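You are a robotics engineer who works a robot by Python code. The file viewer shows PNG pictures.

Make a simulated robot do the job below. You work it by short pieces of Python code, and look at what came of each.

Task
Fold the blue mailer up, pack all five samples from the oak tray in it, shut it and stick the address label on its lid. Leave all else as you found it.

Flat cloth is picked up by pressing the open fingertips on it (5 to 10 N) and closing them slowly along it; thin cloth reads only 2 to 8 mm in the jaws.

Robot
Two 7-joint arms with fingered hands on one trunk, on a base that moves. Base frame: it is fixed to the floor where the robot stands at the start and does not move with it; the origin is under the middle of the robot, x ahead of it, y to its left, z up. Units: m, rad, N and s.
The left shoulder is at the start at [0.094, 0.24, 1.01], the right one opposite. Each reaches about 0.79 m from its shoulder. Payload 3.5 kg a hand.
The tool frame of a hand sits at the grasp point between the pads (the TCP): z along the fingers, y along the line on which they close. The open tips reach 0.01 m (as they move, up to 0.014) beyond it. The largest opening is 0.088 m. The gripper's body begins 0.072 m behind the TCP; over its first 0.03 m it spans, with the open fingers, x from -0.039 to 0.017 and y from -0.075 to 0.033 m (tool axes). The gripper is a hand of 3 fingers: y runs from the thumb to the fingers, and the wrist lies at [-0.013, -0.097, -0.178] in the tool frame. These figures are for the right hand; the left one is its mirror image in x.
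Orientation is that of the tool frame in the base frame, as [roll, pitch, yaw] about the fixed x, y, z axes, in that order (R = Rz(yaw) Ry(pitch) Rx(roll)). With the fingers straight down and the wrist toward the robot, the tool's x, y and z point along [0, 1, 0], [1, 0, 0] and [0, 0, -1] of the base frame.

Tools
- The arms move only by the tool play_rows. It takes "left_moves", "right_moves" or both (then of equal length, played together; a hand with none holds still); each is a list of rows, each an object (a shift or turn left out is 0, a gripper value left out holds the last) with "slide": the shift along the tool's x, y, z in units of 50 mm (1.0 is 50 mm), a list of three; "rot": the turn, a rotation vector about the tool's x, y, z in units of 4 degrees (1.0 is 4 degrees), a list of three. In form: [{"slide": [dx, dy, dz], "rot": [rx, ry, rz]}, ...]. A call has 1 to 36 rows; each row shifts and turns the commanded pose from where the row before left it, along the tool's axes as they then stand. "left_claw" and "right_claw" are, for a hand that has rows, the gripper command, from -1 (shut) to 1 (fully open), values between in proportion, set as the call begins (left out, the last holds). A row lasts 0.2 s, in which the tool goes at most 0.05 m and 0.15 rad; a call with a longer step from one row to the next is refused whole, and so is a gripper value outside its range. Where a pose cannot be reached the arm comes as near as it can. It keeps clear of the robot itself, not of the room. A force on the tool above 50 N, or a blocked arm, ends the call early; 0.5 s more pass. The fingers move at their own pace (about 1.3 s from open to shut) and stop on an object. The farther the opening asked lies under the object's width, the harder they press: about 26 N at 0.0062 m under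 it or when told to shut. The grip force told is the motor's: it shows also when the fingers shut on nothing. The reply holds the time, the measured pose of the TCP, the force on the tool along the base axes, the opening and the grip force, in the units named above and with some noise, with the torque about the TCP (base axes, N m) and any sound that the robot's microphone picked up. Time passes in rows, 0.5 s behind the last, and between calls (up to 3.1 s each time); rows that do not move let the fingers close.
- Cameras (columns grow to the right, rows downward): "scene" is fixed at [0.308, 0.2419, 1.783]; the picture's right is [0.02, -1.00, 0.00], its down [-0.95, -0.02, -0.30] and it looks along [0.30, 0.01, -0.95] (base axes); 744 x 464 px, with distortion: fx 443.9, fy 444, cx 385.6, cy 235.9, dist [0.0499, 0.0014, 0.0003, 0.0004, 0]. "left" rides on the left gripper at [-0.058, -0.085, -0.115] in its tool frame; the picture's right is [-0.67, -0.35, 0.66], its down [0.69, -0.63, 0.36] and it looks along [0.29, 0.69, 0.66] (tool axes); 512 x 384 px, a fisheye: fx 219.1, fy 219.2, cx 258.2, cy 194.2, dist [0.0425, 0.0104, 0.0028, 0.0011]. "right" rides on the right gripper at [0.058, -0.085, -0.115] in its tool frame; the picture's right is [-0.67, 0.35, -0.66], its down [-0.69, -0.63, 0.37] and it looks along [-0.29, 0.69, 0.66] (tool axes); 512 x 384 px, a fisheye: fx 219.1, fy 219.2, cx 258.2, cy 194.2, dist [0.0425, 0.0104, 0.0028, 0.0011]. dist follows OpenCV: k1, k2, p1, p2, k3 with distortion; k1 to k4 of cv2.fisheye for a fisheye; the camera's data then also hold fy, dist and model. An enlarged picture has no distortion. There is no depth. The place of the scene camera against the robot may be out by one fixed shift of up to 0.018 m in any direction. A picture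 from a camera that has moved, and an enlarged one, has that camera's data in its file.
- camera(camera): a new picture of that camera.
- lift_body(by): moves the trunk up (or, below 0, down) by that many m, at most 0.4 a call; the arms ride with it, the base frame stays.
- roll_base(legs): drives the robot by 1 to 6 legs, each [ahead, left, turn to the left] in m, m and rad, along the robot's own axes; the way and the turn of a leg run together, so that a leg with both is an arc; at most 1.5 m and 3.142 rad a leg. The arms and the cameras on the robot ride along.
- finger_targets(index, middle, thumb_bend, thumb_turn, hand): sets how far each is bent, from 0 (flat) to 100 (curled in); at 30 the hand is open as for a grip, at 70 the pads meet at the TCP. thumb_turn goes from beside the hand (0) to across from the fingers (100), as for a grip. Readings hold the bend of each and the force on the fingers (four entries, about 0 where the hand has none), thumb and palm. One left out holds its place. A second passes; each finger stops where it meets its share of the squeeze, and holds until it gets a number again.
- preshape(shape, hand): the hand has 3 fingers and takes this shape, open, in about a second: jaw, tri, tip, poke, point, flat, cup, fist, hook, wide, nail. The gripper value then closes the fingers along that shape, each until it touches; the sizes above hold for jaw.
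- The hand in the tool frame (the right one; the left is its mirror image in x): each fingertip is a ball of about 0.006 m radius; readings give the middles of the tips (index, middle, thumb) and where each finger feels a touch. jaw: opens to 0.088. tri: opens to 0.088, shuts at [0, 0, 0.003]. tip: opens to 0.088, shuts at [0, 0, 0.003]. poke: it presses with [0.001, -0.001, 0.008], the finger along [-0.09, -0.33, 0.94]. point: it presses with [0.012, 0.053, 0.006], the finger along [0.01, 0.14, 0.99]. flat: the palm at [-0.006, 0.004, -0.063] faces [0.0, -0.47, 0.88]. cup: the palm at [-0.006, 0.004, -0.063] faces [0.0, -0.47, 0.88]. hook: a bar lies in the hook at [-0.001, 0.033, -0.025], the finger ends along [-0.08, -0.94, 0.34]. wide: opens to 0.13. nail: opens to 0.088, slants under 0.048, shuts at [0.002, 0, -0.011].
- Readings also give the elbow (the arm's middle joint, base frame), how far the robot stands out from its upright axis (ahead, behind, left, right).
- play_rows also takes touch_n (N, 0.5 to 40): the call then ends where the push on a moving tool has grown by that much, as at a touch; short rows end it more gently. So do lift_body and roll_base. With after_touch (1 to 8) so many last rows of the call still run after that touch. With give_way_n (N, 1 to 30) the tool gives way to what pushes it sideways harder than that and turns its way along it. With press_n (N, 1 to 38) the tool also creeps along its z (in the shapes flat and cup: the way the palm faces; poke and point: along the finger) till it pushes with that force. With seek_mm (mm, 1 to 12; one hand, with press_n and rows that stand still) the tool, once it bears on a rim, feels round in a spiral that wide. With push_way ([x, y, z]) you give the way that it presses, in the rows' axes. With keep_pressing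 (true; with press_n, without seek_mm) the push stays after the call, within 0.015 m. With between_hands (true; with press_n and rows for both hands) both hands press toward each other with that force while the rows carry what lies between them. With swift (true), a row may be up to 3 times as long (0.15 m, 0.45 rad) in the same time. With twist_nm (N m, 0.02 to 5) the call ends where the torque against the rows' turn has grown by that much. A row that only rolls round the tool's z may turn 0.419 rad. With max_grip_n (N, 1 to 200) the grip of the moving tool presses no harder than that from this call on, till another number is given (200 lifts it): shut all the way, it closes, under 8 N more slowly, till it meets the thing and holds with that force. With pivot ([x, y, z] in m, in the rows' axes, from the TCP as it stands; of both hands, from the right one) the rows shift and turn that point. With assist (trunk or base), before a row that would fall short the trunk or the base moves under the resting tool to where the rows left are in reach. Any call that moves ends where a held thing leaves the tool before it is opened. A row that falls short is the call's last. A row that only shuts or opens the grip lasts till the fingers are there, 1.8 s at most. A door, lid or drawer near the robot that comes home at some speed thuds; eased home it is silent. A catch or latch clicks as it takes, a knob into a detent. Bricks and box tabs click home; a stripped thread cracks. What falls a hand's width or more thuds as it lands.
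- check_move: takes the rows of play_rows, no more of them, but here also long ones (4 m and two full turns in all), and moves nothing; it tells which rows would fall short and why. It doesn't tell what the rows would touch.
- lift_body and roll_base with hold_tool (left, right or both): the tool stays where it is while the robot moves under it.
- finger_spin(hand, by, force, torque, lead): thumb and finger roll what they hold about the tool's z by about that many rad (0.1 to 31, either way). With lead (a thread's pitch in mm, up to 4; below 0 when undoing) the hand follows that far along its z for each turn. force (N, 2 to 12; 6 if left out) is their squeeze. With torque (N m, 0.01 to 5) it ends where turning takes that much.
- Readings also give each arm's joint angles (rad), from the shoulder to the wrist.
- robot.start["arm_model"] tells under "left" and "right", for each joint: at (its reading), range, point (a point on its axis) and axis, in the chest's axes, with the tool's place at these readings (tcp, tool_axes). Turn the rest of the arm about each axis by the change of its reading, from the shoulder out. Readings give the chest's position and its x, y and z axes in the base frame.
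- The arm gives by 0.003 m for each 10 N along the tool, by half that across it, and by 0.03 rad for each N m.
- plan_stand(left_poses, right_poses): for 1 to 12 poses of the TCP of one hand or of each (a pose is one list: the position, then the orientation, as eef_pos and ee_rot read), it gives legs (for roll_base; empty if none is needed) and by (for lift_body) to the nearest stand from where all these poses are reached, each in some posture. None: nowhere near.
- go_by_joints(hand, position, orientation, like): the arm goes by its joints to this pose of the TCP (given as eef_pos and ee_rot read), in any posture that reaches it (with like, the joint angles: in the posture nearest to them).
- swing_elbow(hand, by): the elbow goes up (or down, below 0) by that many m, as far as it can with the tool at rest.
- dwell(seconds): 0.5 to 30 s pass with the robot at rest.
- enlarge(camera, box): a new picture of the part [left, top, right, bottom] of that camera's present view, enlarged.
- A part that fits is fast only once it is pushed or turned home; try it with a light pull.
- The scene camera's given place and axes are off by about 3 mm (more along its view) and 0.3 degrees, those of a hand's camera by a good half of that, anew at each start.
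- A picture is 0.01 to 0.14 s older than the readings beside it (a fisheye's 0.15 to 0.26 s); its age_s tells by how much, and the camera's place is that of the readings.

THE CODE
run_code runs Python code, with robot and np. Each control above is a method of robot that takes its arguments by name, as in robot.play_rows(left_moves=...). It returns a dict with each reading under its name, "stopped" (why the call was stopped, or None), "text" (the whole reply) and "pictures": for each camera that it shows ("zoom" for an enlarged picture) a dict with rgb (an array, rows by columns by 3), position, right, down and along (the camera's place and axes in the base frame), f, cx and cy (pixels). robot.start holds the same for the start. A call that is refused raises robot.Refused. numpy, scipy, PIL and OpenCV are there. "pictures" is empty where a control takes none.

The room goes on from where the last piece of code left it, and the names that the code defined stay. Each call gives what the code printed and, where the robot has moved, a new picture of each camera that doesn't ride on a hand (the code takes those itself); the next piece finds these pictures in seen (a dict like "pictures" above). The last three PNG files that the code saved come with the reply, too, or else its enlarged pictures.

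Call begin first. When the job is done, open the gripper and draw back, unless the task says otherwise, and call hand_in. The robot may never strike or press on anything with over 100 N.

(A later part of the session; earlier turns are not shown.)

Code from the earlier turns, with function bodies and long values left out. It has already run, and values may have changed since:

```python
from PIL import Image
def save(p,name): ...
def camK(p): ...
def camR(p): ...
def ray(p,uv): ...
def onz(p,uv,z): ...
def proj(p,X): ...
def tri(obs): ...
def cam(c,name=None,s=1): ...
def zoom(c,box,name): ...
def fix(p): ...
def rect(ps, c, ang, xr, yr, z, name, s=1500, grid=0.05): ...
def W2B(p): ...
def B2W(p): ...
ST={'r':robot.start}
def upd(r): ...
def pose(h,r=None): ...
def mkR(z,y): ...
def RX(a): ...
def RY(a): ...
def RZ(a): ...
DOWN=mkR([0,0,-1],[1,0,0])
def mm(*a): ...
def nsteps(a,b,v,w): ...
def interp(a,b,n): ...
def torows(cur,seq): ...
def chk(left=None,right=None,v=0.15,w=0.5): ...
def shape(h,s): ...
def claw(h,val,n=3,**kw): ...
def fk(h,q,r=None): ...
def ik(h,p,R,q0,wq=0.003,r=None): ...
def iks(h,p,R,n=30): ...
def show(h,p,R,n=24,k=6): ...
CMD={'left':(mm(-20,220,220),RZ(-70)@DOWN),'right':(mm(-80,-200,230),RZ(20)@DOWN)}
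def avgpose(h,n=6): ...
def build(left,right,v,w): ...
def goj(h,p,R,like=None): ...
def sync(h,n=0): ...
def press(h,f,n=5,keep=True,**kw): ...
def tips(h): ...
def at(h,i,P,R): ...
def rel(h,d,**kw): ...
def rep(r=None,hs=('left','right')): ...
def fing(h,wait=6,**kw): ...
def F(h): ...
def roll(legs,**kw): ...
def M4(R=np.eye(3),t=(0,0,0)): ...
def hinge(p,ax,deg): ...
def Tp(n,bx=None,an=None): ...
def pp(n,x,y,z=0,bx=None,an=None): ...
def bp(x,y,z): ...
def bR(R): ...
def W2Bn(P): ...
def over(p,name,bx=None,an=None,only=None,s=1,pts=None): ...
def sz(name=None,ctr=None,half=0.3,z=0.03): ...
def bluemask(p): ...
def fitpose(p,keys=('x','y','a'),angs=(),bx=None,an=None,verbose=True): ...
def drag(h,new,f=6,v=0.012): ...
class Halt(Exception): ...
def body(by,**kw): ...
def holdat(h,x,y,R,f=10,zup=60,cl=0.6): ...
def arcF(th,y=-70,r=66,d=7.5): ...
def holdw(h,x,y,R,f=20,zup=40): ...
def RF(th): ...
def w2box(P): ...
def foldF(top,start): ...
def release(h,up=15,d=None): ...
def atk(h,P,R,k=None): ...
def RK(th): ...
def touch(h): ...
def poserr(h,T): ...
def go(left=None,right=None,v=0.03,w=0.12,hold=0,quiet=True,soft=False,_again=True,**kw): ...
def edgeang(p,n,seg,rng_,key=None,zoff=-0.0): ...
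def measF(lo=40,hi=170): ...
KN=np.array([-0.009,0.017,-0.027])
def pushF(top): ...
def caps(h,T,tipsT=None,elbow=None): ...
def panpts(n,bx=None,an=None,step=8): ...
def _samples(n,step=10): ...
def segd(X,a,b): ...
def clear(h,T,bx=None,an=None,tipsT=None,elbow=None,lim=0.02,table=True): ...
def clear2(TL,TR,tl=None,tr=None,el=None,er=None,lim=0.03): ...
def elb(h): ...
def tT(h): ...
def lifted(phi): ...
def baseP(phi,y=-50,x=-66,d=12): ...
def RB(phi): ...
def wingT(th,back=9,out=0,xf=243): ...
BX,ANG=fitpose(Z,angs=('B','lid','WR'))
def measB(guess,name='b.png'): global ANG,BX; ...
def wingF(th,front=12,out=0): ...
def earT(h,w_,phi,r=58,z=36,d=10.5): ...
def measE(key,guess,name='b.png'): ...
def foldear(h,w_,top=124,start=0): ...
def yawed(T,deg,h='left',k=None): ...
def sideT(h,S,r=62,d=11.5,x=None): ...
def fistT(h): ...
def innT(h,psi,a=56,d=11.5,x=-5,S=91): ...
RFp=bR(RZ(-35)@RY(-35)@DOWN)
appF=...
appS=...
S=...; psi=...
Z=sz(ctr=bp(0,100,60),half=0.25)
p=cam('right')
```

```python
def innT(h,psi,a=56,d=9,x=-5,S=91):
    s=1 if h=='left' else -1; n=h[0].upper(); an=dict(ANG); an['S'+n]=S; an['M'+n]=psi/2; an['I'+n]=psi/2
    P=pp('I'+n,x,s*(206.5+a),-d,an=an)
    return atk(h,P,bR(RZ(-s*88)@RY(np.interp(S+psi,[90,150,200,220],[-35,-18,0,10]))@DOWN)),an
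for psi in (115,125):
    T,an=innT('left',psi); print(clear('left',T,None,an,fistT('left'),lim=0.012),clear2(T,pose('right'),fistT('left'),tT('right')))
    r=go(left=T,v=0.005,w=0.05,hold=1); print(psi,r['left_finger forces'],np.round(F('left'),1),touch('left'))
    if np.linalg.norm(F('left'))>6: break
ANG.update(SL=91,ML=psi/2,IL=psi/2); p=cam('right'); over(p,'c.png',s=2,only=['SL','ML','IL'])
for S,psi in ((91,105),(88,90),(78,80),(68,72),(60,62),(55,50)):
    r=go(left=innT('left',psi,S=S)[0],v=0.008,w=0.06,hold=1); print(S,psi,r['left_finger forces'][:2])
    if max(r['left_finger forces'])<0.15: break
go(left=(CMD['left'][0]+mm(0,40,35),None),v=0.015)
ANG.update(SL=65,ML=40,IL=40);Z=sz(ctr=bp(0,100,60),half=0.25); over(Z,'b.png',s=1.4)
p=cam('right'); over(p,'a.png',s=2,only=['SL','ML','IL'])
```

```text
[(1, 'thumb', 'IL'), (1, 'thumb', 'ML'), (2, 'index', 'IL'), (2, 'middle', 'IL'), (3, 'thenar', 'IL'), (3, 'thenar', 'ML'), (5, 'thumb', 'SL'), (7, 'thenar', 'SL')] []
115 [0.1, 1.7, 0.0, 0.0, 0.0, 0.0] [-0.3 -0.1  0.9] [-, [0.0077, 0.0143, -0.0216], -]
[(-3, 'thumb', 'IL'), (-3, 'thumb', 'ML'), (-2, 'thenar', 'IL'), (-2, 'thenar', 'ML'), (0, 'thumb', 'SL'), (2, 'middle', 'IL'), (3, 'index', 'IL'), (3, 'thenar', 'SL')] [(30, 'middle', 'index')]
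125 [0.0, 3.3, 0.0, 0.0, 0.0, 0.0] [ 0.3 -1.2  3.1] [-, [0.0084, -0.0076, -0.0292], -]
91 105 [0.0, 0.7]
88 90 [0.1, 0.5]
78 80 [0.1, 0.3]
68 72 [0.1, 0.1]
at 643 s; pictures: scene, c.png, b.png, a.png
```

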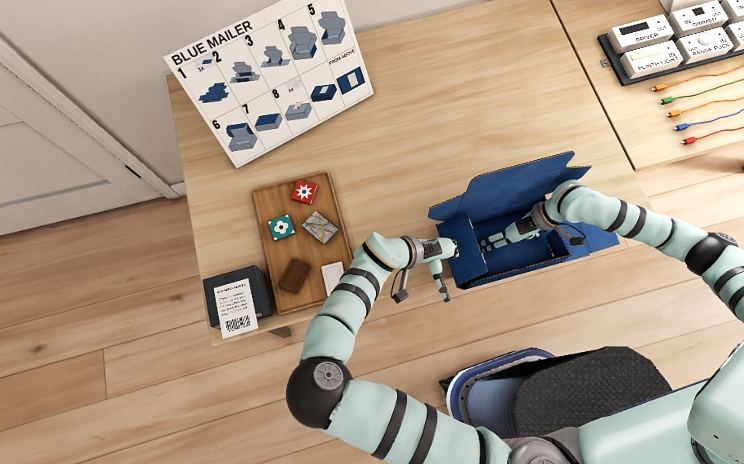

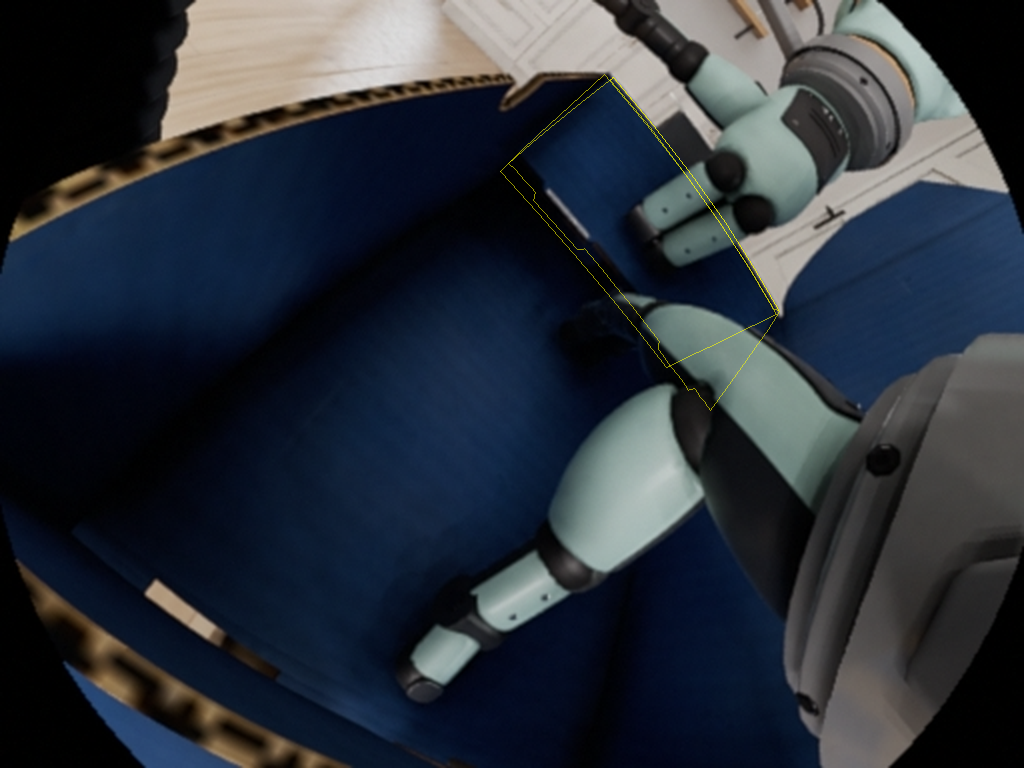

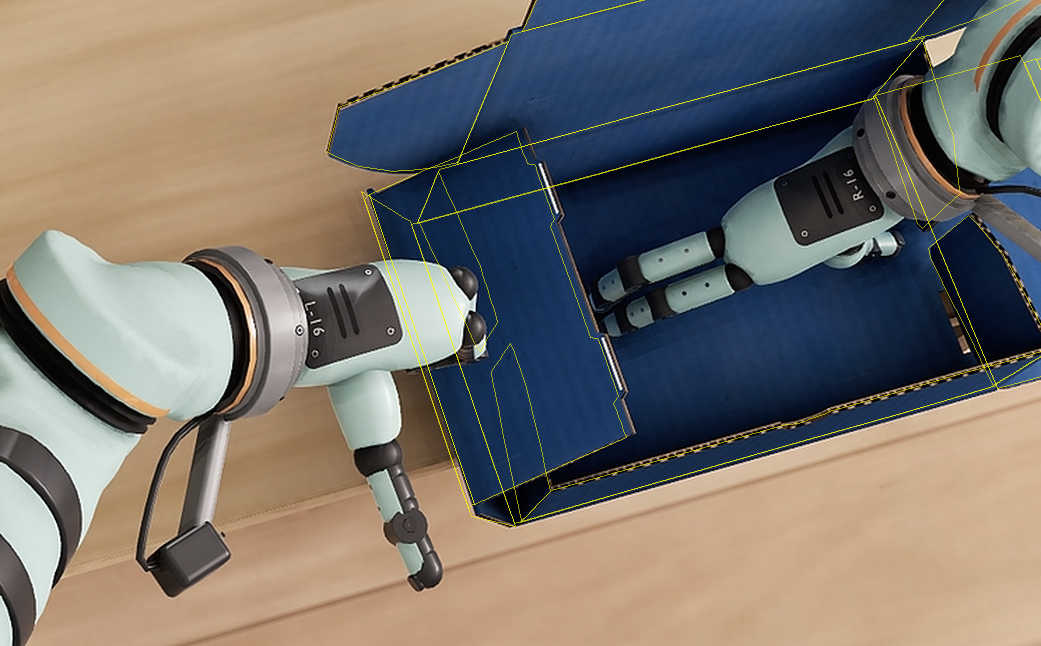

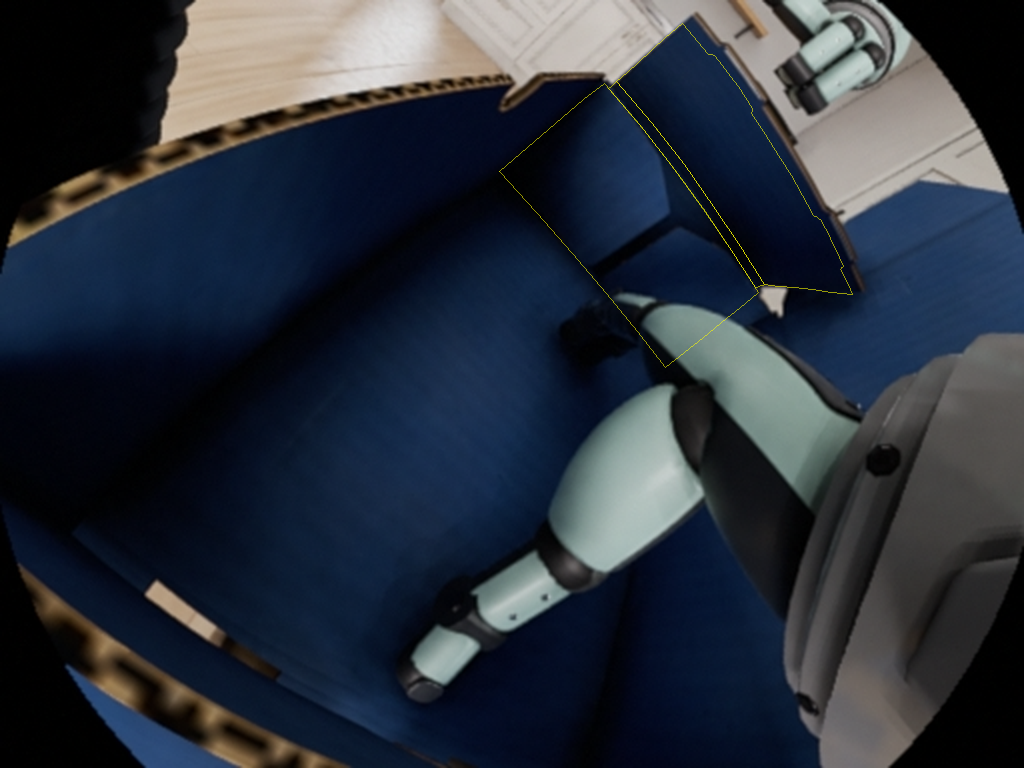

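```python
ANG.update(SL=70,ML=36,IL=36)
go(left=(CMD['left'][0]+mm(-10,90,50),bR(RZ(-88)@RY(-15)@DOWN)),v=0.02)
shape('left','wide'); upd(robot.dwell(seconds=1))
WT={}
for c_ in (1,0.8,0.6,0.4,0.2,0,-0.2,-0.4,-0.6,-0.75,-0.9,-1):
    r=claw('left',c_,3); WT[c_]=np.array(r['left_fingertips']); print(c_,r['left_grip_width'],r['left_bend'],r['left_fingertips'])
claw('left',1,8)
```

```text
1 0.1295 [14.0, 15.0, 0.0, 100.0] [[-0.0051, 0.0706, -0.0126], [0.0088, 0.0705, -0.0112], [-0.0002, -0.0703, -0.013]]
0.8 0.1192 [20.0, 20.0, 0.0, 100.0] [[-0.005, 0.0635, -0.0069], [0.0094, 0.0634, -0.0067], [0.0004, -0.0638, -0.0066]]
0.6 0.1039 [25.0, 25.0, 0.0, 99.0] [[-0.0053, 0.0578, -0.0034], [0.0085, 0.0572, -0.0016], [0.0005, -0.058, -0.0038]]
0.4 0.0892 [29.0, 29.0, 28.0, 97.0] [[-0.0044, 0.0515, 0.002], [0.0089, 0.0514, 0.0035], [0.0002, -0.0522, 0.0016]]
0.2 0.0788 [35.0, 35.0, 33.0, 98.0] [[-0.0047, 0.0453, 0.0027], [0.009, 0.0456, 0.0041], [-0.0001, -0.0456, 0.0024]]
0 0.0664 [41.0, 40.0, 39.0, 99.0] [[-0.0047, 0.038, 0.0033], [0.0087, 0.0379, 0.0044], [-0.0002, -0.0396, 0.003]]
-0.2 0.0522 [46.0, 47.0, 47.0, 99.0] [[-0.0047, 0.032, 0.003], [0.0094, 0.0317, 0.0025], [-0.0001, -0.0324, 0.0027]]
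-0.4 0.0376 [52.0, 53.0, 51.0, 100.0] [[-0.0051, 0.0256, 0.0045], [0.0095, 0.0255, 0.0041], [0.0, -0.026, 0.0023]]
-0.6 0.0253 [58.0, 59.0, 59.0, 100.0] [[-0.0046, 0.0189, 0.0028], [0.0091, 0.0186, 0.0035], [-0.0005, -0.0184, 0.003]]
-0.75 0.0145 [63.0, 63.0, 64.0, 100.0] [[-0.005, 0.0143, 0.0033], [0.0094, 0.0138, 0.0025], [0.0, -0.0139, 0.0031]]
-0.9 0.0069 [68.0, 67.0, 67.0, 100.0] [[-0.0053, 0.0087, 0.0032], [0.0093, 0.0081, 0.0039], [-0.0001, -0.009, 0.002]]
-1 0.0 [72.0, 72.0, 73.0, 100.0] [[-0.0048, -0.0012, 0.0028], [0.0105, 0.0001, 0.0022], [0.0014, 0.0044, -0.0012]]
at 665 s; pictures: scene
```

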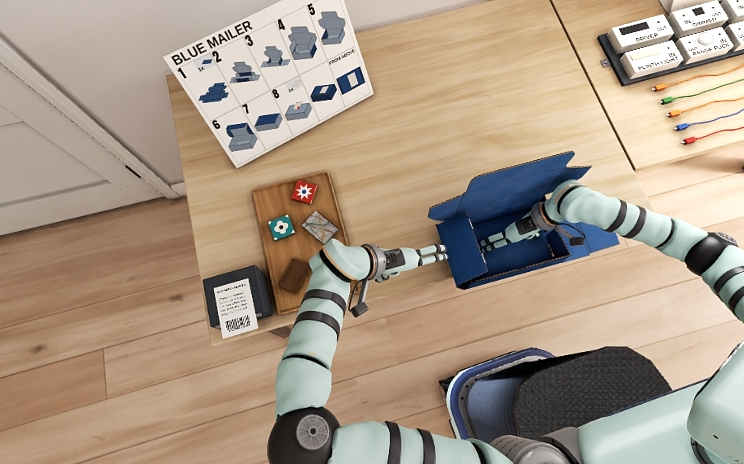

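```python
CS=np.array(sorted(k for k in WT if k>-1)); 
def wtip(c_):
    return 0.0387+0.0322*c_, np.interp(c_,[0.4,0.6,0.8,1],[0.003,-0.0025,-0.0068,-0.012])
def pinchT(h,S,psi,c_=None,al=10,a=50,d=8,x=-3,gap=8.5):
    s=1 if h=='left' else -1; n=h[0].upper(); an=dict(ANG); an['S'+n]=S; an['M'+n]=psi/2; an['I'+n]=psi/2
    P=pp('I'+n,x,s*(206.5+a),-d,an=an); R=bR(RZ(-s*90)@RY(-al)@DOWN)
    if c_ is None:
        u=122-s*w2box(P)[1]; half=(u+gap)/np.cos(np.radians(al))/2000; c_=(half-0.0387)/0.0322
    y_,z_=wtip(c_); return (P-R@np.array([0,y_,z_]),R),an,float(c_)
def wT(h,c_):
    y_,z_=wtip(c_); sx=1 if h=='right' else -1; return [[sx*0.005,y_,z_],[-sx*0.009,y_,z_],[0,-y_,z_]]
planA=[(70,72,1,35),(80,80,1,26),(90,90,1,15),(91,105,1,10),(91,105,0.7,10),(91,105,0.45,10),(91,105,0.2,10),(91,107,0.0,10),(91,110,None,10)]
planC=[(90.5,p_,None,al,a) for p_,al,a in ((122,10,50),(134,9,49),(145,8,48),(155,6,47),(163,5,46),(170,4,45),(176,3,45),(181,3,45))]
for q in planA+planC:
    T,an,c_=pinchT('left',*q); print(q,round(c_,2),np.round(w2box(T[0])),clear('left',T,None,an,wT('left',c_),lim=0.008))
chk(left=[pinchT('left',70,72,1,35,d=30)[0]]+[pinchT('left',*q)[0] for q in planA+planC])
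```

```text
(70, 72, 1, 35) 1.0 [ -3. 164.  68.] [(0, 'middle', 'IL'), (1, 'index', 'IL')]
(80, 80, 1, 26) 1.0 [ -3. 147.  67.] [(0, 'middle', 'IL'), (1, 'index', 'IL')]
(90, 90, 1, 15) 1.0 [ -3. 133.  63.] [(0, 'middle', 'IL'), (1, 'index', 'IL')]
(91, 105, 1, 10) 1.0 [ -3. 133.  54.] [(0, 'middle', 'IL'), (1, 'index', 'IL')]
(91, 105, 0.7, 10) 0.7 [ -3. 125.  63.] [(0, 'middle', 'IL'), (1, 'index', 'IL')]
(91, 105, 0.45, 10) 0.45 [ -3. 118.  70.] [(0, 'middle', 'IL'), (1, 'index', 'IL')]
(91, 105, 0.2, 10) 0.2 [ -3. 110.  73.] [(0, 'middle', 'IL'), (1, 'index', 'IL')]
(91, 107, 0.0, 10) 0.0 [ -3. 104.  72.] [(0, 'middle', 'IL'), (1, 'index', 'IL')]
(91, 110, None, 10) -0.18 [-3. 99. 70.] [(0, 'middle', 'IL'), (1, 'index', 'IL'), (2, 'thumb', 'SL'), (6, 'thumb', 'ML')]
(90.5, 122, None, 10, 50) -0.23 [ -3. 100.  61.] [(0, 'middle', 'IL'), (1, 'index', 'IL'), (1, 'thumb', 'SL')]
(90.5, 134, None, 9, 49) -0.33 [ -3. 103.  52.] [(0, 'middle', 'IL'), (1, 'index', 'IL'), (1, 'thumb', 'SL')]
(90.5, 145, None, 8, 48) -0.43 [ -3. 106.  46.] [(0, 'middle', 'IL'), (1, 'index', 'IL'), (1, 'thumb', 'SL')]
(90.5, 155, None, 6, 47) -0.54 [ -3. 110.  43.] [(1, 'index', 'IL'), (1, 'middle', 'IL'), (2, 'thumb', 'SL')]
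(90.5, 163, None, 5, 46) -0.64 [ -3. 113.  40.] [(1, 'middle', 'IL'), (2, 'index', 'IL'), (2, 'thumb', 'SL'), (6, 'palm', 'IL'), (6, 'palm', 'ML'), (7, 'index', 'FeL')]
(90.5, 170, None, 4, 45) -0.72 [ -3. 115.  39.] [(1, 'index', 'IL'), (1, 'middle', 'IL'), (1, 'thumb', 'SL'), (3, 'index', 'FeL'), (4, 'palm', 'IL'), (4, 'palm', 'ML'), (5, 'middle', 'BeL'), (7, 'index', 'ML')]
(90.5, 176, None, 3, 45) -0.79 [ -3. 117.  38.] [(-2, 'index', 'FeL'), (0, 'middle', 'BeL'), (1, 'index', 'IL'), (1, 'middle', 'IL'), (1, 'thumb', 'SL'), (3, 'palm', 'IL'), (3, 'palm', 'ML'), (5, 'index', 'ML')]
(90.5, 181, None, 3, 45) -0.85 [ -3. 119.  37.] [(-5, 'index', 'FeL'), (-4, 'middle', 'BeL'), (0, 'middle', 'IL'), (1, 'index', 'IL'), (1, 'thumb', 'SL'), (2, 'palm', 'IL'), (2, 'palm', 'ML'), (3, 'index', 'ML')]
every row is in reach
left fingertips at the last pose, as now bent (base frame): [[0.597, 0.001, 0.772], [0.611, 0.004, 0.772], [0.561, 0.137, 0.766]]
at 665 s; pictures: scene
```

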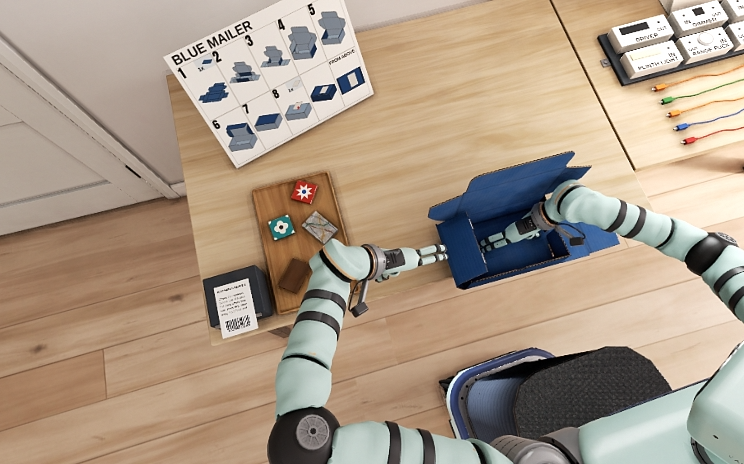

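```python
def pstep(h,q,**kw):
    T,an,c_=pinchT(h,*q,**kw); r=go(**{h:T,h+'_claw':float(np.clip(c_,-1,1))},v=0.008,w=0.06,hold=1,soft=True)
    ANG.update(an); print(q,round(c_,2),'w',r[h+'_grip_width'],r[h+'_finger forces'],np.round(F(h),1),touch(h)); return r
go(left=pinchT('left',70,72,1,35,d=30)[0],v=0.015)
for q in planA:
    r=pstep('left',q)
    if np.linalg.norm(F('left'))>8 or max(r['left_finger forces'])>8: break
Z=sz(ctr=bp(0,100,60),half=0.25); over(Z,'b.png',s=1.4,only=['SL','ML','IL'])
p=cam('right'); over(p,'a.png',s=2,only=['SL','ML','IL'])
p=cam('left'); over(p,'c.png',s=2,only=['SL','ML','IL'])
```

```text
(70, 72, 1, 35) 1.0 w 0.1291 [0.1, 0.0, 0.1, 0.0, 0.0, 0.1] [-0.  -0.4 -0.3] 
(80, 80, 1, 26) 1.0 w 0.1291 [0.1, 0.2, 0.0, 0.0, 0.0, 0.1] [0.5 0.2 1. ] 
(90, 90, 1, 15) 1.0 w 0.1296 [0.0, 0.7, 0.0, 0.1, 0.0, 0.1] [ 0.3 -1.   1. ] [-, [0.0091, 0.07, -0.0056], -]
(91, 105, 1, 10) 1.0 w 0.1293 [0.1, 1.0, 0.0, 0.0, 0.0, 0.1] [-0.3  0.1  0.9] [-, [0.0095, 0.0699, -0.0077], -]
(91, 105, 0.7, 10) 0.7 w 0.1165 [0.2, 0.9, 0.0, 0.0, 0.0, 0.1] [-0.3 -0.2  0.2] [-, [0.0088, 0.0603, 0.0007], -]
(91, 105, 0.45, 10) 0.45 w 0.0885 [0.7, 0.2, 0.0, 0.0, 0.0, 0.0] [-0.7 -0.1  1. ] [[-0.005, 0.0449, 0.0082], -, -]
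(91, 105, 0.2, 10) 0.2 w 0.0756 [0.1, 0.7, 0.0, 0.0, 0.1, 0.0] [0.  0.6 0.7] [-, [0.0093, 0.0453, 0.0095], -]
(91, 107, 0.0, 10) 0.0 w 0.0631 [0.1, 0.9, 0.1, 0.0, 0.0, 0.0] [ 0.3 -0.1  1.7] [-, [0.0094, 0.0394, 0.0108], -]
(91, 110, None, 10) -0.18 w 0.0442 [2.5, 0.0, 0.0, 0.1, 7.0, 0.1] [1.  5.8 0.5] [[-0.0064, 0.0257, 0.0097], -, [-0.0019, -0.0239, 0.0032]]
at 677 s; pictures: scene, b.png, a.png, c.png
```

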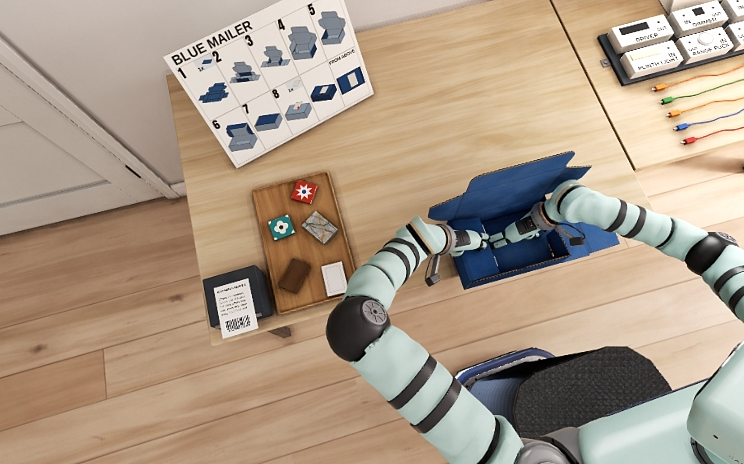

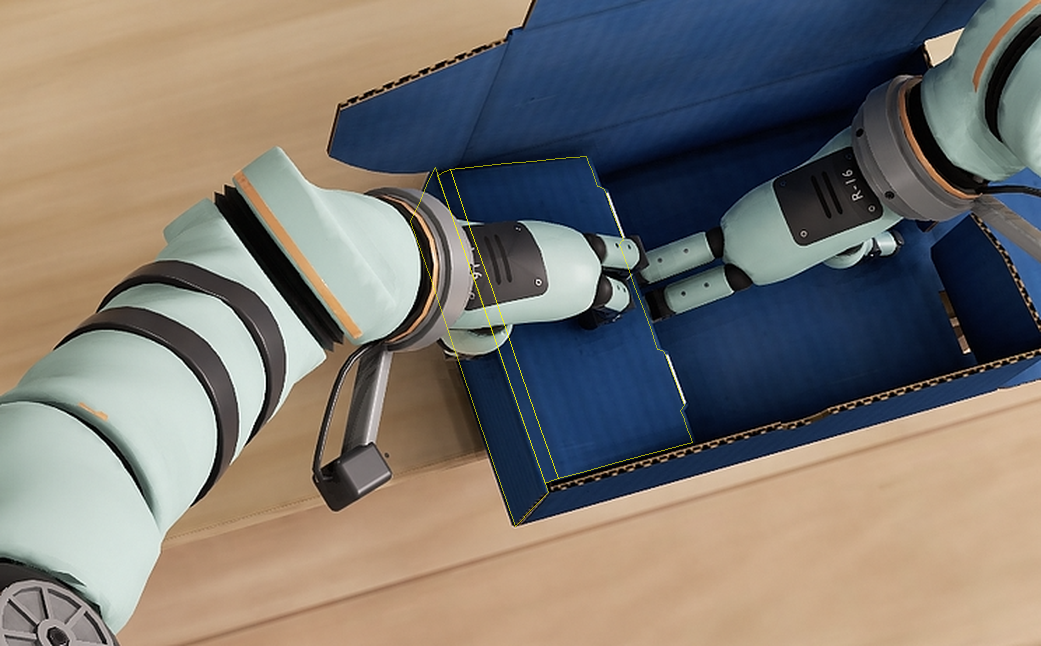

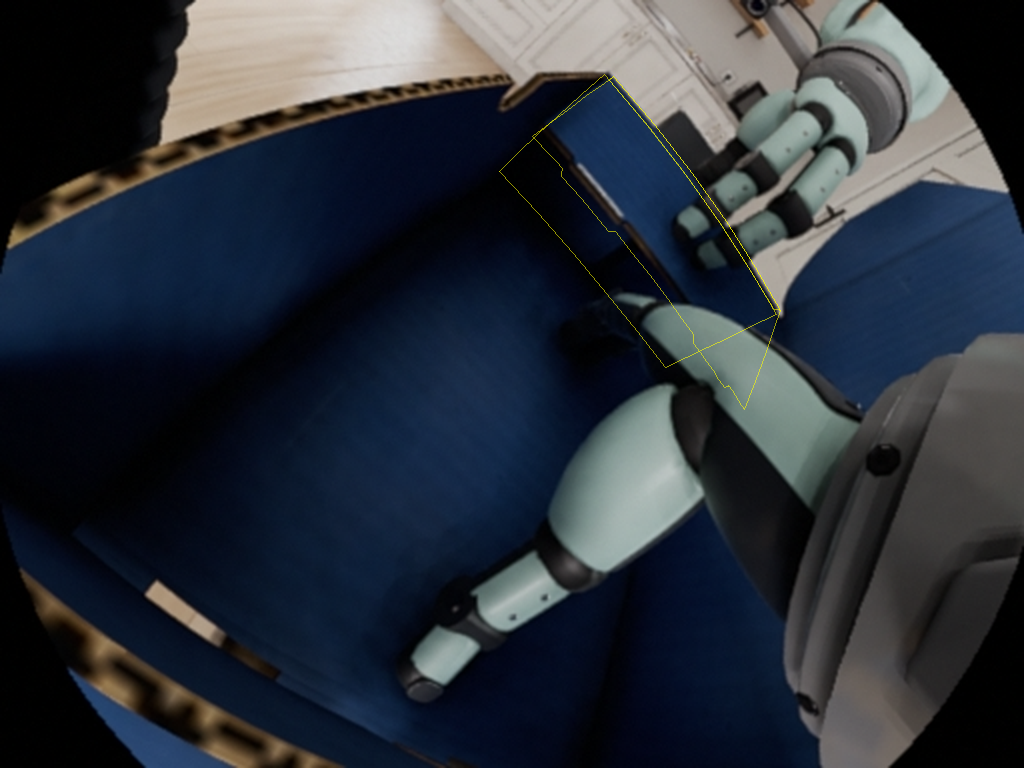

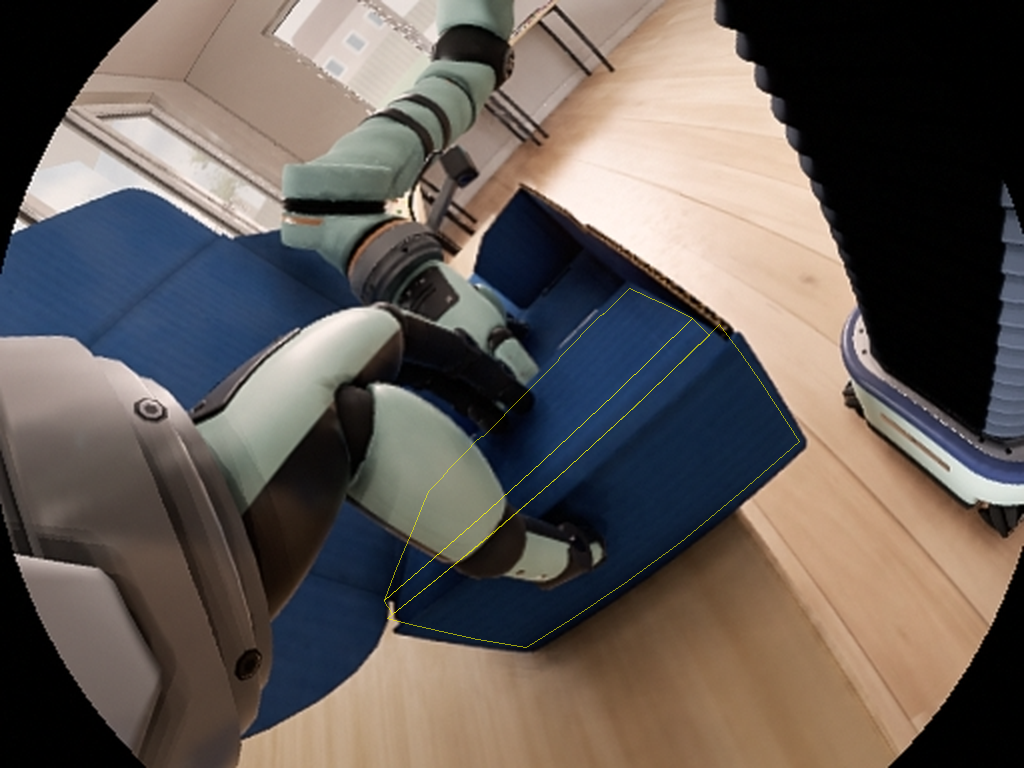

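```python
print(ST['r']['left_fingertips'],ST['r']['left_gripper_force'],ST['r']['left_bend'])
for q in planC[:5]:
    r=pstep('left',q,gap=11.5); print('    ',r['left_fingertips'])
    if np.linalg.norm(F('left'))>10 or max(r['left_finger forces'])>12: break
Z=sz(ctr=bp(0,100,60),half=0.25); over(Z,'b.png',s=1.4,only=['SL','ML','IL'])
p=cam('right'); over(p,'a.png',s=2,only=['SL','ML','IL'])
```

```text
[[-0.0049, 0.0255, 0.0033], [0.0089, 0.0303, 0.0031], [-0.0007, -0.0289, 0.0023]] 6.6 [52.0, 49.0, 50.0, 100.0]
(90.5, 122, None, 10, 50) -0.19 w 0.0462 [0.8, 0.5, 0.0, 0.1, 0.8, 0.1] [-0.3  1.   1.4] [[-0.0045, 0.0268, 0.0072], [0.0112, 0.0303, 0.01], [-0.0004, -0.0239, 0.0043]]
     [[-0.0048, 0.0294, 0.0037], [0.0091, 0.031, 0.0025], [-0.0005, -0.0292, 0.0031]]
(90.5, 134, None, 9, 49) -0.28 w 0.0469 [2.0, 0.4, 0.1, 0.0, 0.0, 0.0] [-1.1 -0.1  2.5] [[-0.0061, 0.0258, 0.0062], [0.008, 0.0283, 0.0074], -]
     [[-0.0048, 0.0294, 0.0037], [0.0091, 0.031, 0.0025], [-0.0005, -0.0292, 0.0031]]
(90.5, 145, None, 8, 48) -0.38 w 0.0406 [2.4, 0.6, 0.0, 0.0, 0.9, 0.0] [-0.2 -1.5  2.4] [[-0.0056, 0.0238, 0.0063], [0.0097, 0.0237, 0.0063], [-0.0001, -0.0163, 0.0032]]
     [[-0.0047, 0.0268, 0.0029], [0.0092, 0.0286, 0.0027], [0.0003, -0.0234, 0.0012]]
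(90.5, 155, None, 6, 47) -0.49 w 0.0282 [2.2, 0.3, 0.0, 0.0, 4.2, 0.0] [-0.6  1.8  0.9] [[-0.0052, 0.0161, 0.0052], -, [-0.0014, -0.0123, 0.0019]]
     [[-0.0052, 0.0198, 0.0023], [0.0088, 0.0207, 0.0038], [-0.0017, -0.0172, 0.0021]]
(90.5, 163, None, 5, 46) -0.59 w 0.0244 [2.7, 0.7, 0.0, 0.1, 5.4, 0.0] [1.4 1.5 1.5] [[-0.005, 0.0132, 0.0036], [0.0092, 0.0127, 0.0029], [-0.0015, -0.0106, 0.0023]]
     [[-0.0048, 0.0166, 0.0035], [0.0096, 0.0182, 0.002], [-0.0005, -0.0142, 0.002]]
at 683 s; pictures: scene, b.png, a.png
```

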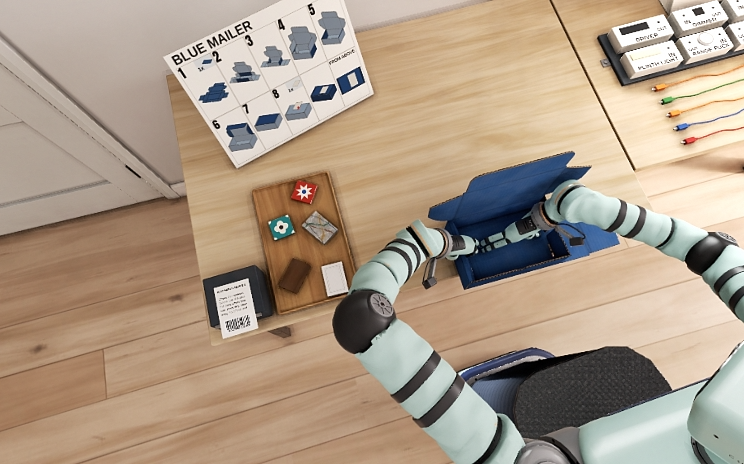

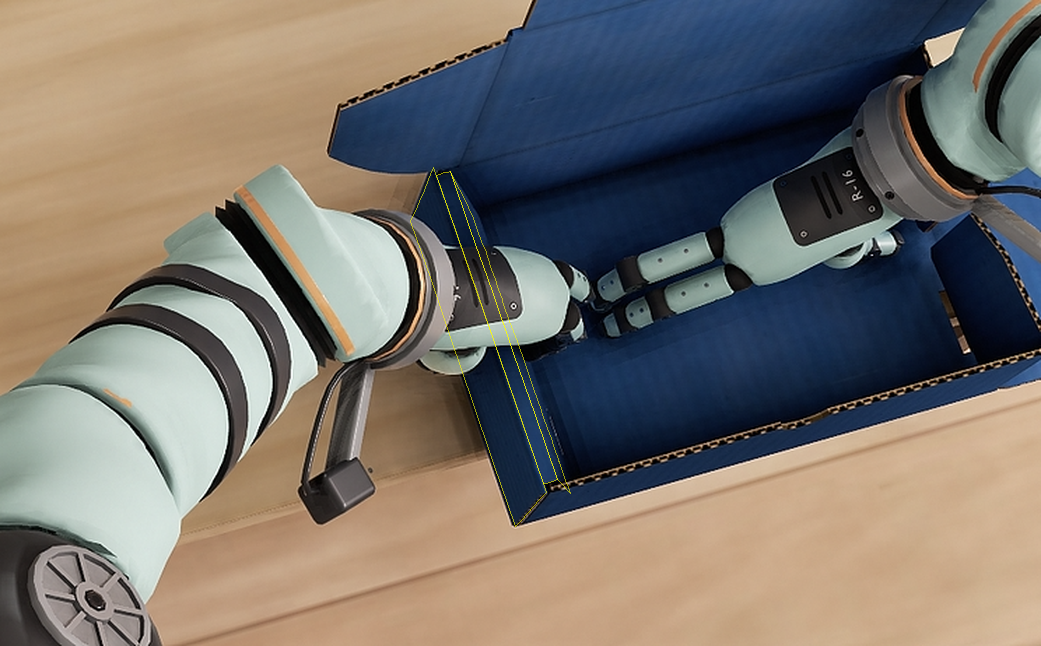

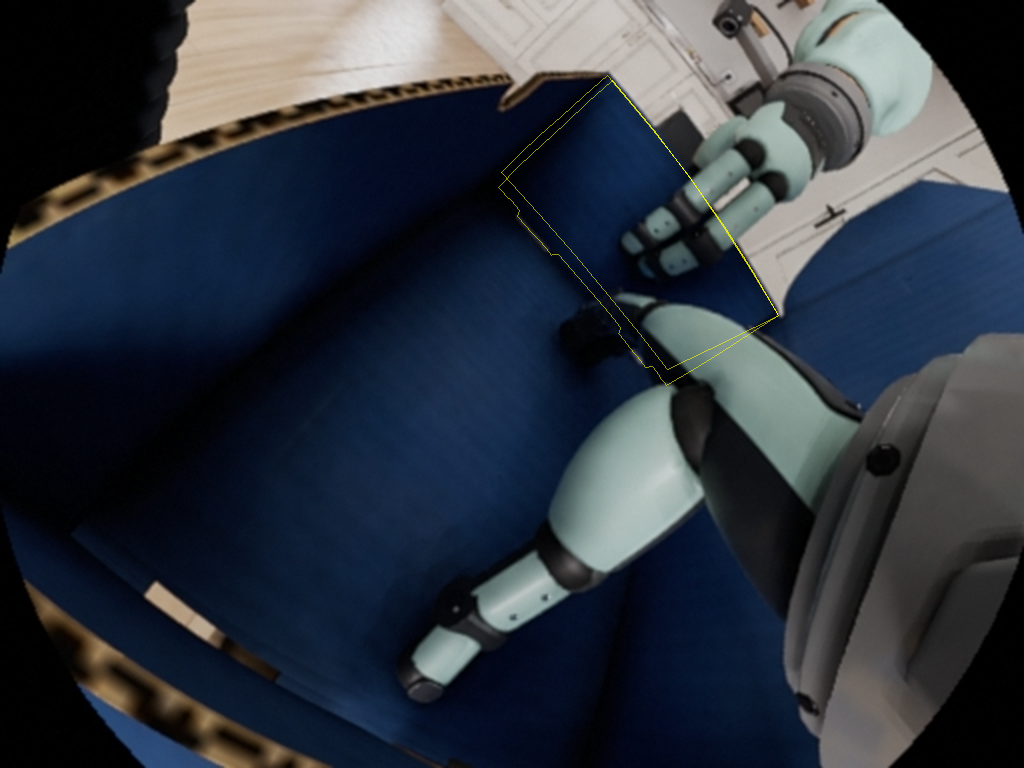

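```python
for q in planC[5:]:
    r=pstep('left',q,gap=11); print('    ',r['left_fingertips'],r['left_gripper_force'])
    if np.linalg.norm(F('left'))>10 or max(r['left_finger forces'])>14: break
print([l for l in r['text'].split('\n') if not l.startswith(('left','right'))])
def zoomat(c_,P,hw,name,gain=1):
    p=cam(c_); u=proj(p,W2B(P))[0]; W_,H_=(512,384)
    z=robot.enlarge(camera=c_,box=[int(max(0,u[0]-hw)),int(max(0,u[1]-hw)),int(min(W_,u[0]+hw)),int(min(H_,u[1]+hw))])['pictures']['zoom']
    im=np.asarray(z['rgb']).astype(float)/255; Image.fromarray((np.clip(im**(1/gain),0,1)*255).astype(np.uint8)).resize((900,int(900*im.shape[0]/im.shape[1])),Image.LANCZOS).save(name); return z
zoomat('right',bp(-10,112,20),70,'a.png',gain=1.8)
Z=sz(ctr=bp(0,110,40),half=0.14); Image.fromarray(((np.asarray(Z['rgb'])/255.)**0.6*255).astype(np.uint8)).save('b.png')
```

```text
(90.5, 170, None, 4, 45) -0.68 w 0.0225 [7.4, 2.9, 0.0, 0.1, 7.4, 0.0] [ 0.  -1.9  3.7] [[-0.0051, 0.0145, 0.0035], [0.0094, 0.0141, 0.0038], [-0.0003, -0.0086, 0.0023]]
     [[-0.0048, 0.0166, 0.0035], [0.0087, 0.0181, 0.0026], [0.0001, -0.0133, 0.0011]] 9.0
(90.5, 176, None, 3, 45) -0.75 w 0.0195 [15.6, 7.5, 0.0, 0.1, 17.7, 0.0] [ 0.2 -4.3  6.2] [[-0.0031, 0.0139, 0.0041], [0.0091, 0.0135, 0.0042], [0.0, -0.0084, 0.002]]
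     [[-0.003, 0.0166, 0.003], [0.0094, 0.0165, 0.0031], [-0.0008, -0.0119, 0.0009]] 19.0
['t: 684.4', 'trunk travel left (down, up): [-0.16, 0.294]', 'robot x, y, heading: [0.1612, -0.2092, 0.352]', 'stands out: [0.559, 0.265, 0.444, 0.412]', 'chest position: [0.1989, -0.1978, 1.0786]', 'chest axes: [[0.9154, 0.3325, -0.2267], [-0.3413, 0.9399, 0.0003], [0.2132, 0.0771, 0.974]]']
at 684 s; pictures: scene, a.png, b.png
```

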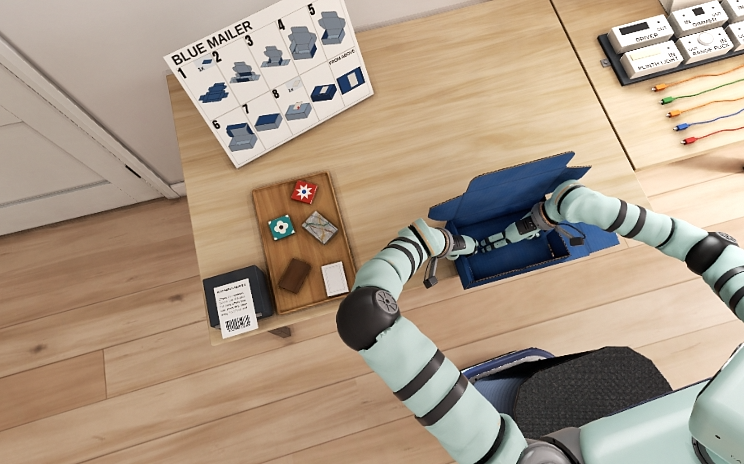

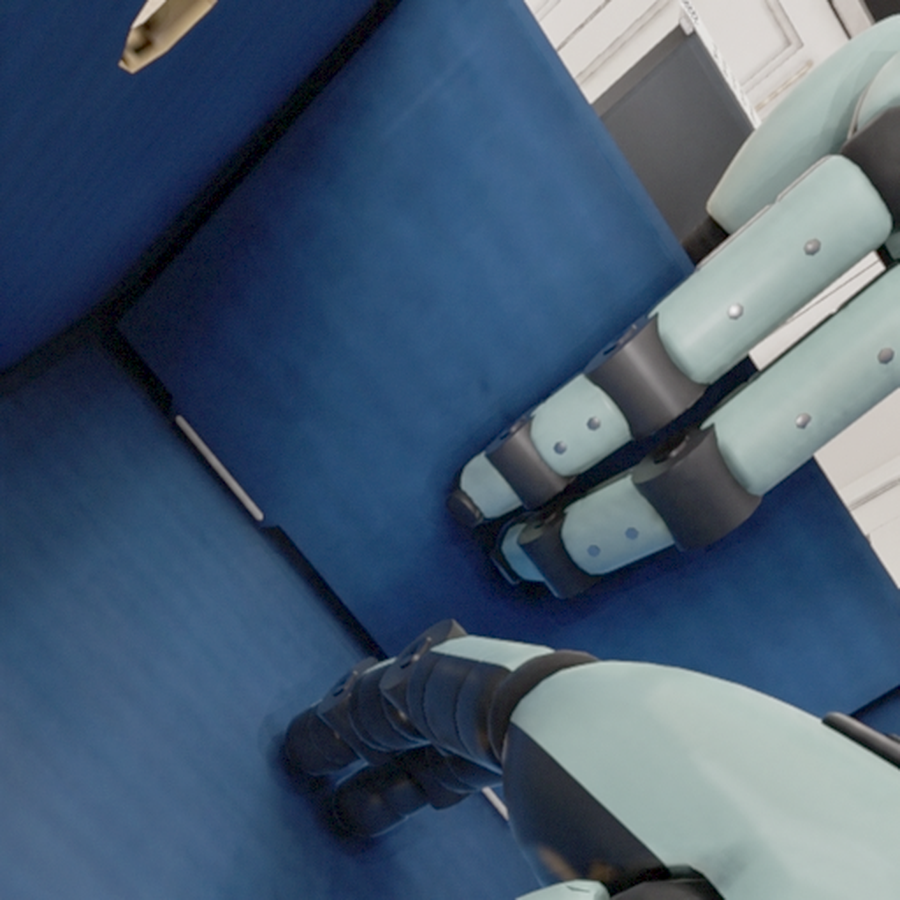

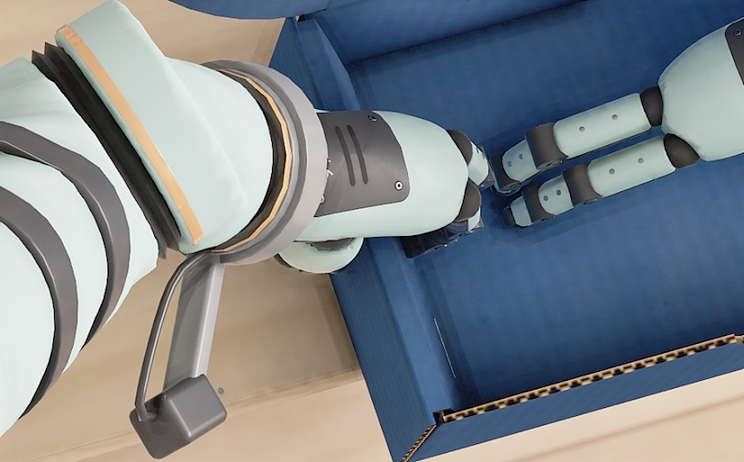

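```python
def st(h): r=ST['r']; print('w',r[h+'_grip_width'],'gf',r[h+'_gripper_force'],r[h+'_finger forces'],np.round(F(h),1),touch(h))
go(left=(CMD['left'][0]+mm(0,-1,3),None),v=0.0015,hold=2,soft=True); st('left')
go(left=(CMD['left'][0]+mm(0,1,1),None),v=0.001,hold=4,soft=True,left_claw=-0.87); st('left')
zoomat('right',bp(-10,112,20),70,'a.png',gain=1.8)
```

```text
w 0.0195 gf 13.7 [9.9, 4.6, 0.1, 0.0, 10.3, 0.0] [ 1.7 -3.6  1.1] [[-0.0055, 0.0137, 0.0044], [0.0105, 0.0142, 0.0044], [-0.0009, -0.008, 0.0026]]
w 0.0173 gf 25.7 [16.3, 8.6, 0.1, 0.0, 19.8, 0.1] [-0.1 -4.4  0.4] [[-0.0045, 0.0141, 0.0049], [0.0095, 0.0139, 0.0044], [0.0002, -0.0085, 0.0021]]
at 687 s; pictures: scene, a.png
```

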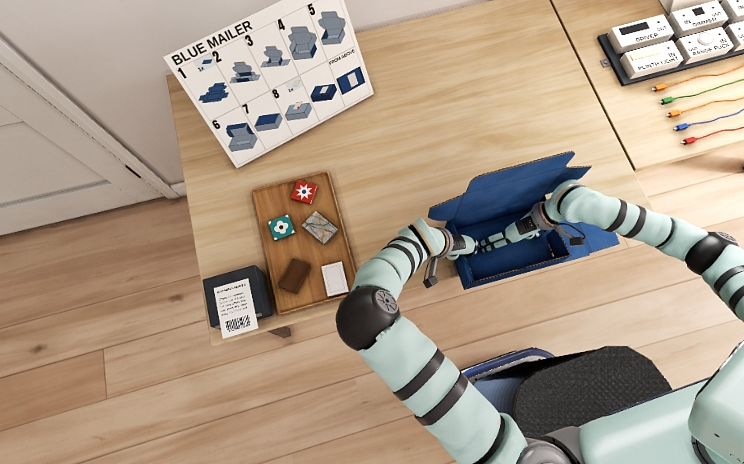

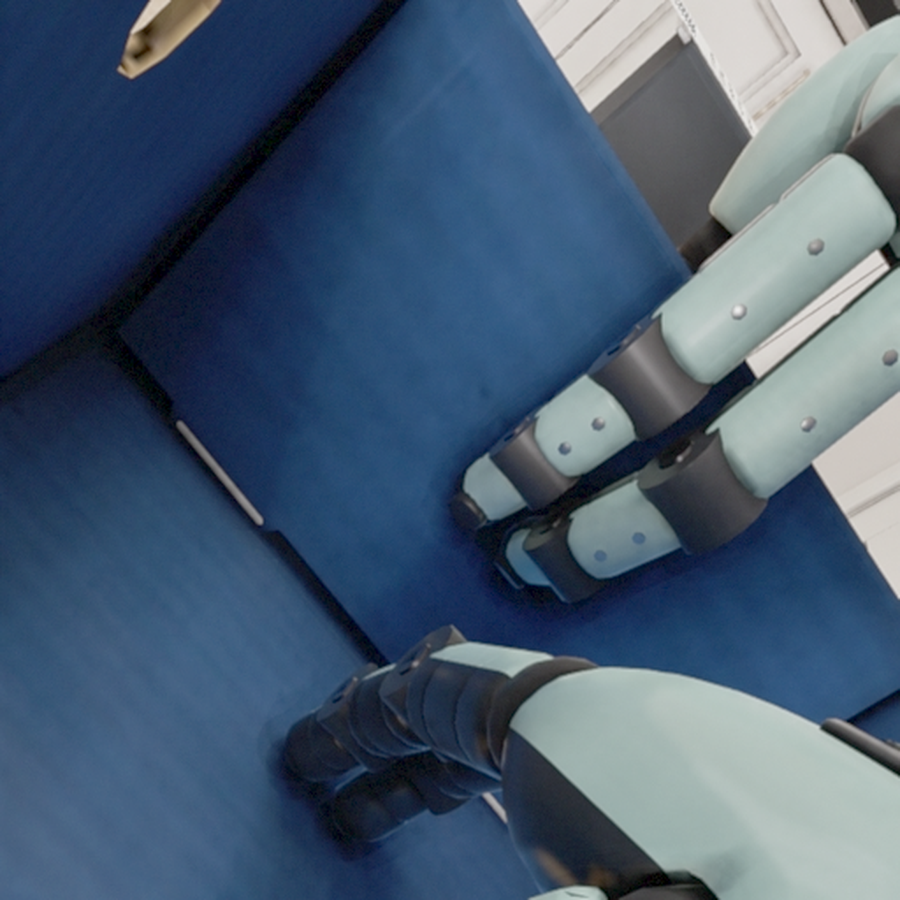

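```python
go(left=(CMD['left'][0],None),hold=2,soft=True,left_claw=-0.72); st('left')
z1=zoomat('left',bp(-75,120,70),45,'a.png',gain=1.8)
Z=sz(ctr=bp(-55,112,40),half=0.075); Image.fromarray(((np.asarray(Z['rgb'])/255.)**0.55*255).astype(np.uint8)).resize((1116,696),Image.LANCZOS).save('b.png')
z2=zoomat('right',bp(-50,108,30),45,'c.png',gain=2.2)
```

```text
w 0.02 gf 0.1 [1.0, 0.7, 0.0, 0.1, 0.8, 0.1] [-0.7 -0.8  0.1] [[-0.0048, 0.0125, 0.0037], [0.01, 0.0123, 0.0044], [-0.0005, -0.0083, 0.0027]]
at 688 s; pictures: scene, a.png, b.png, c.png
```

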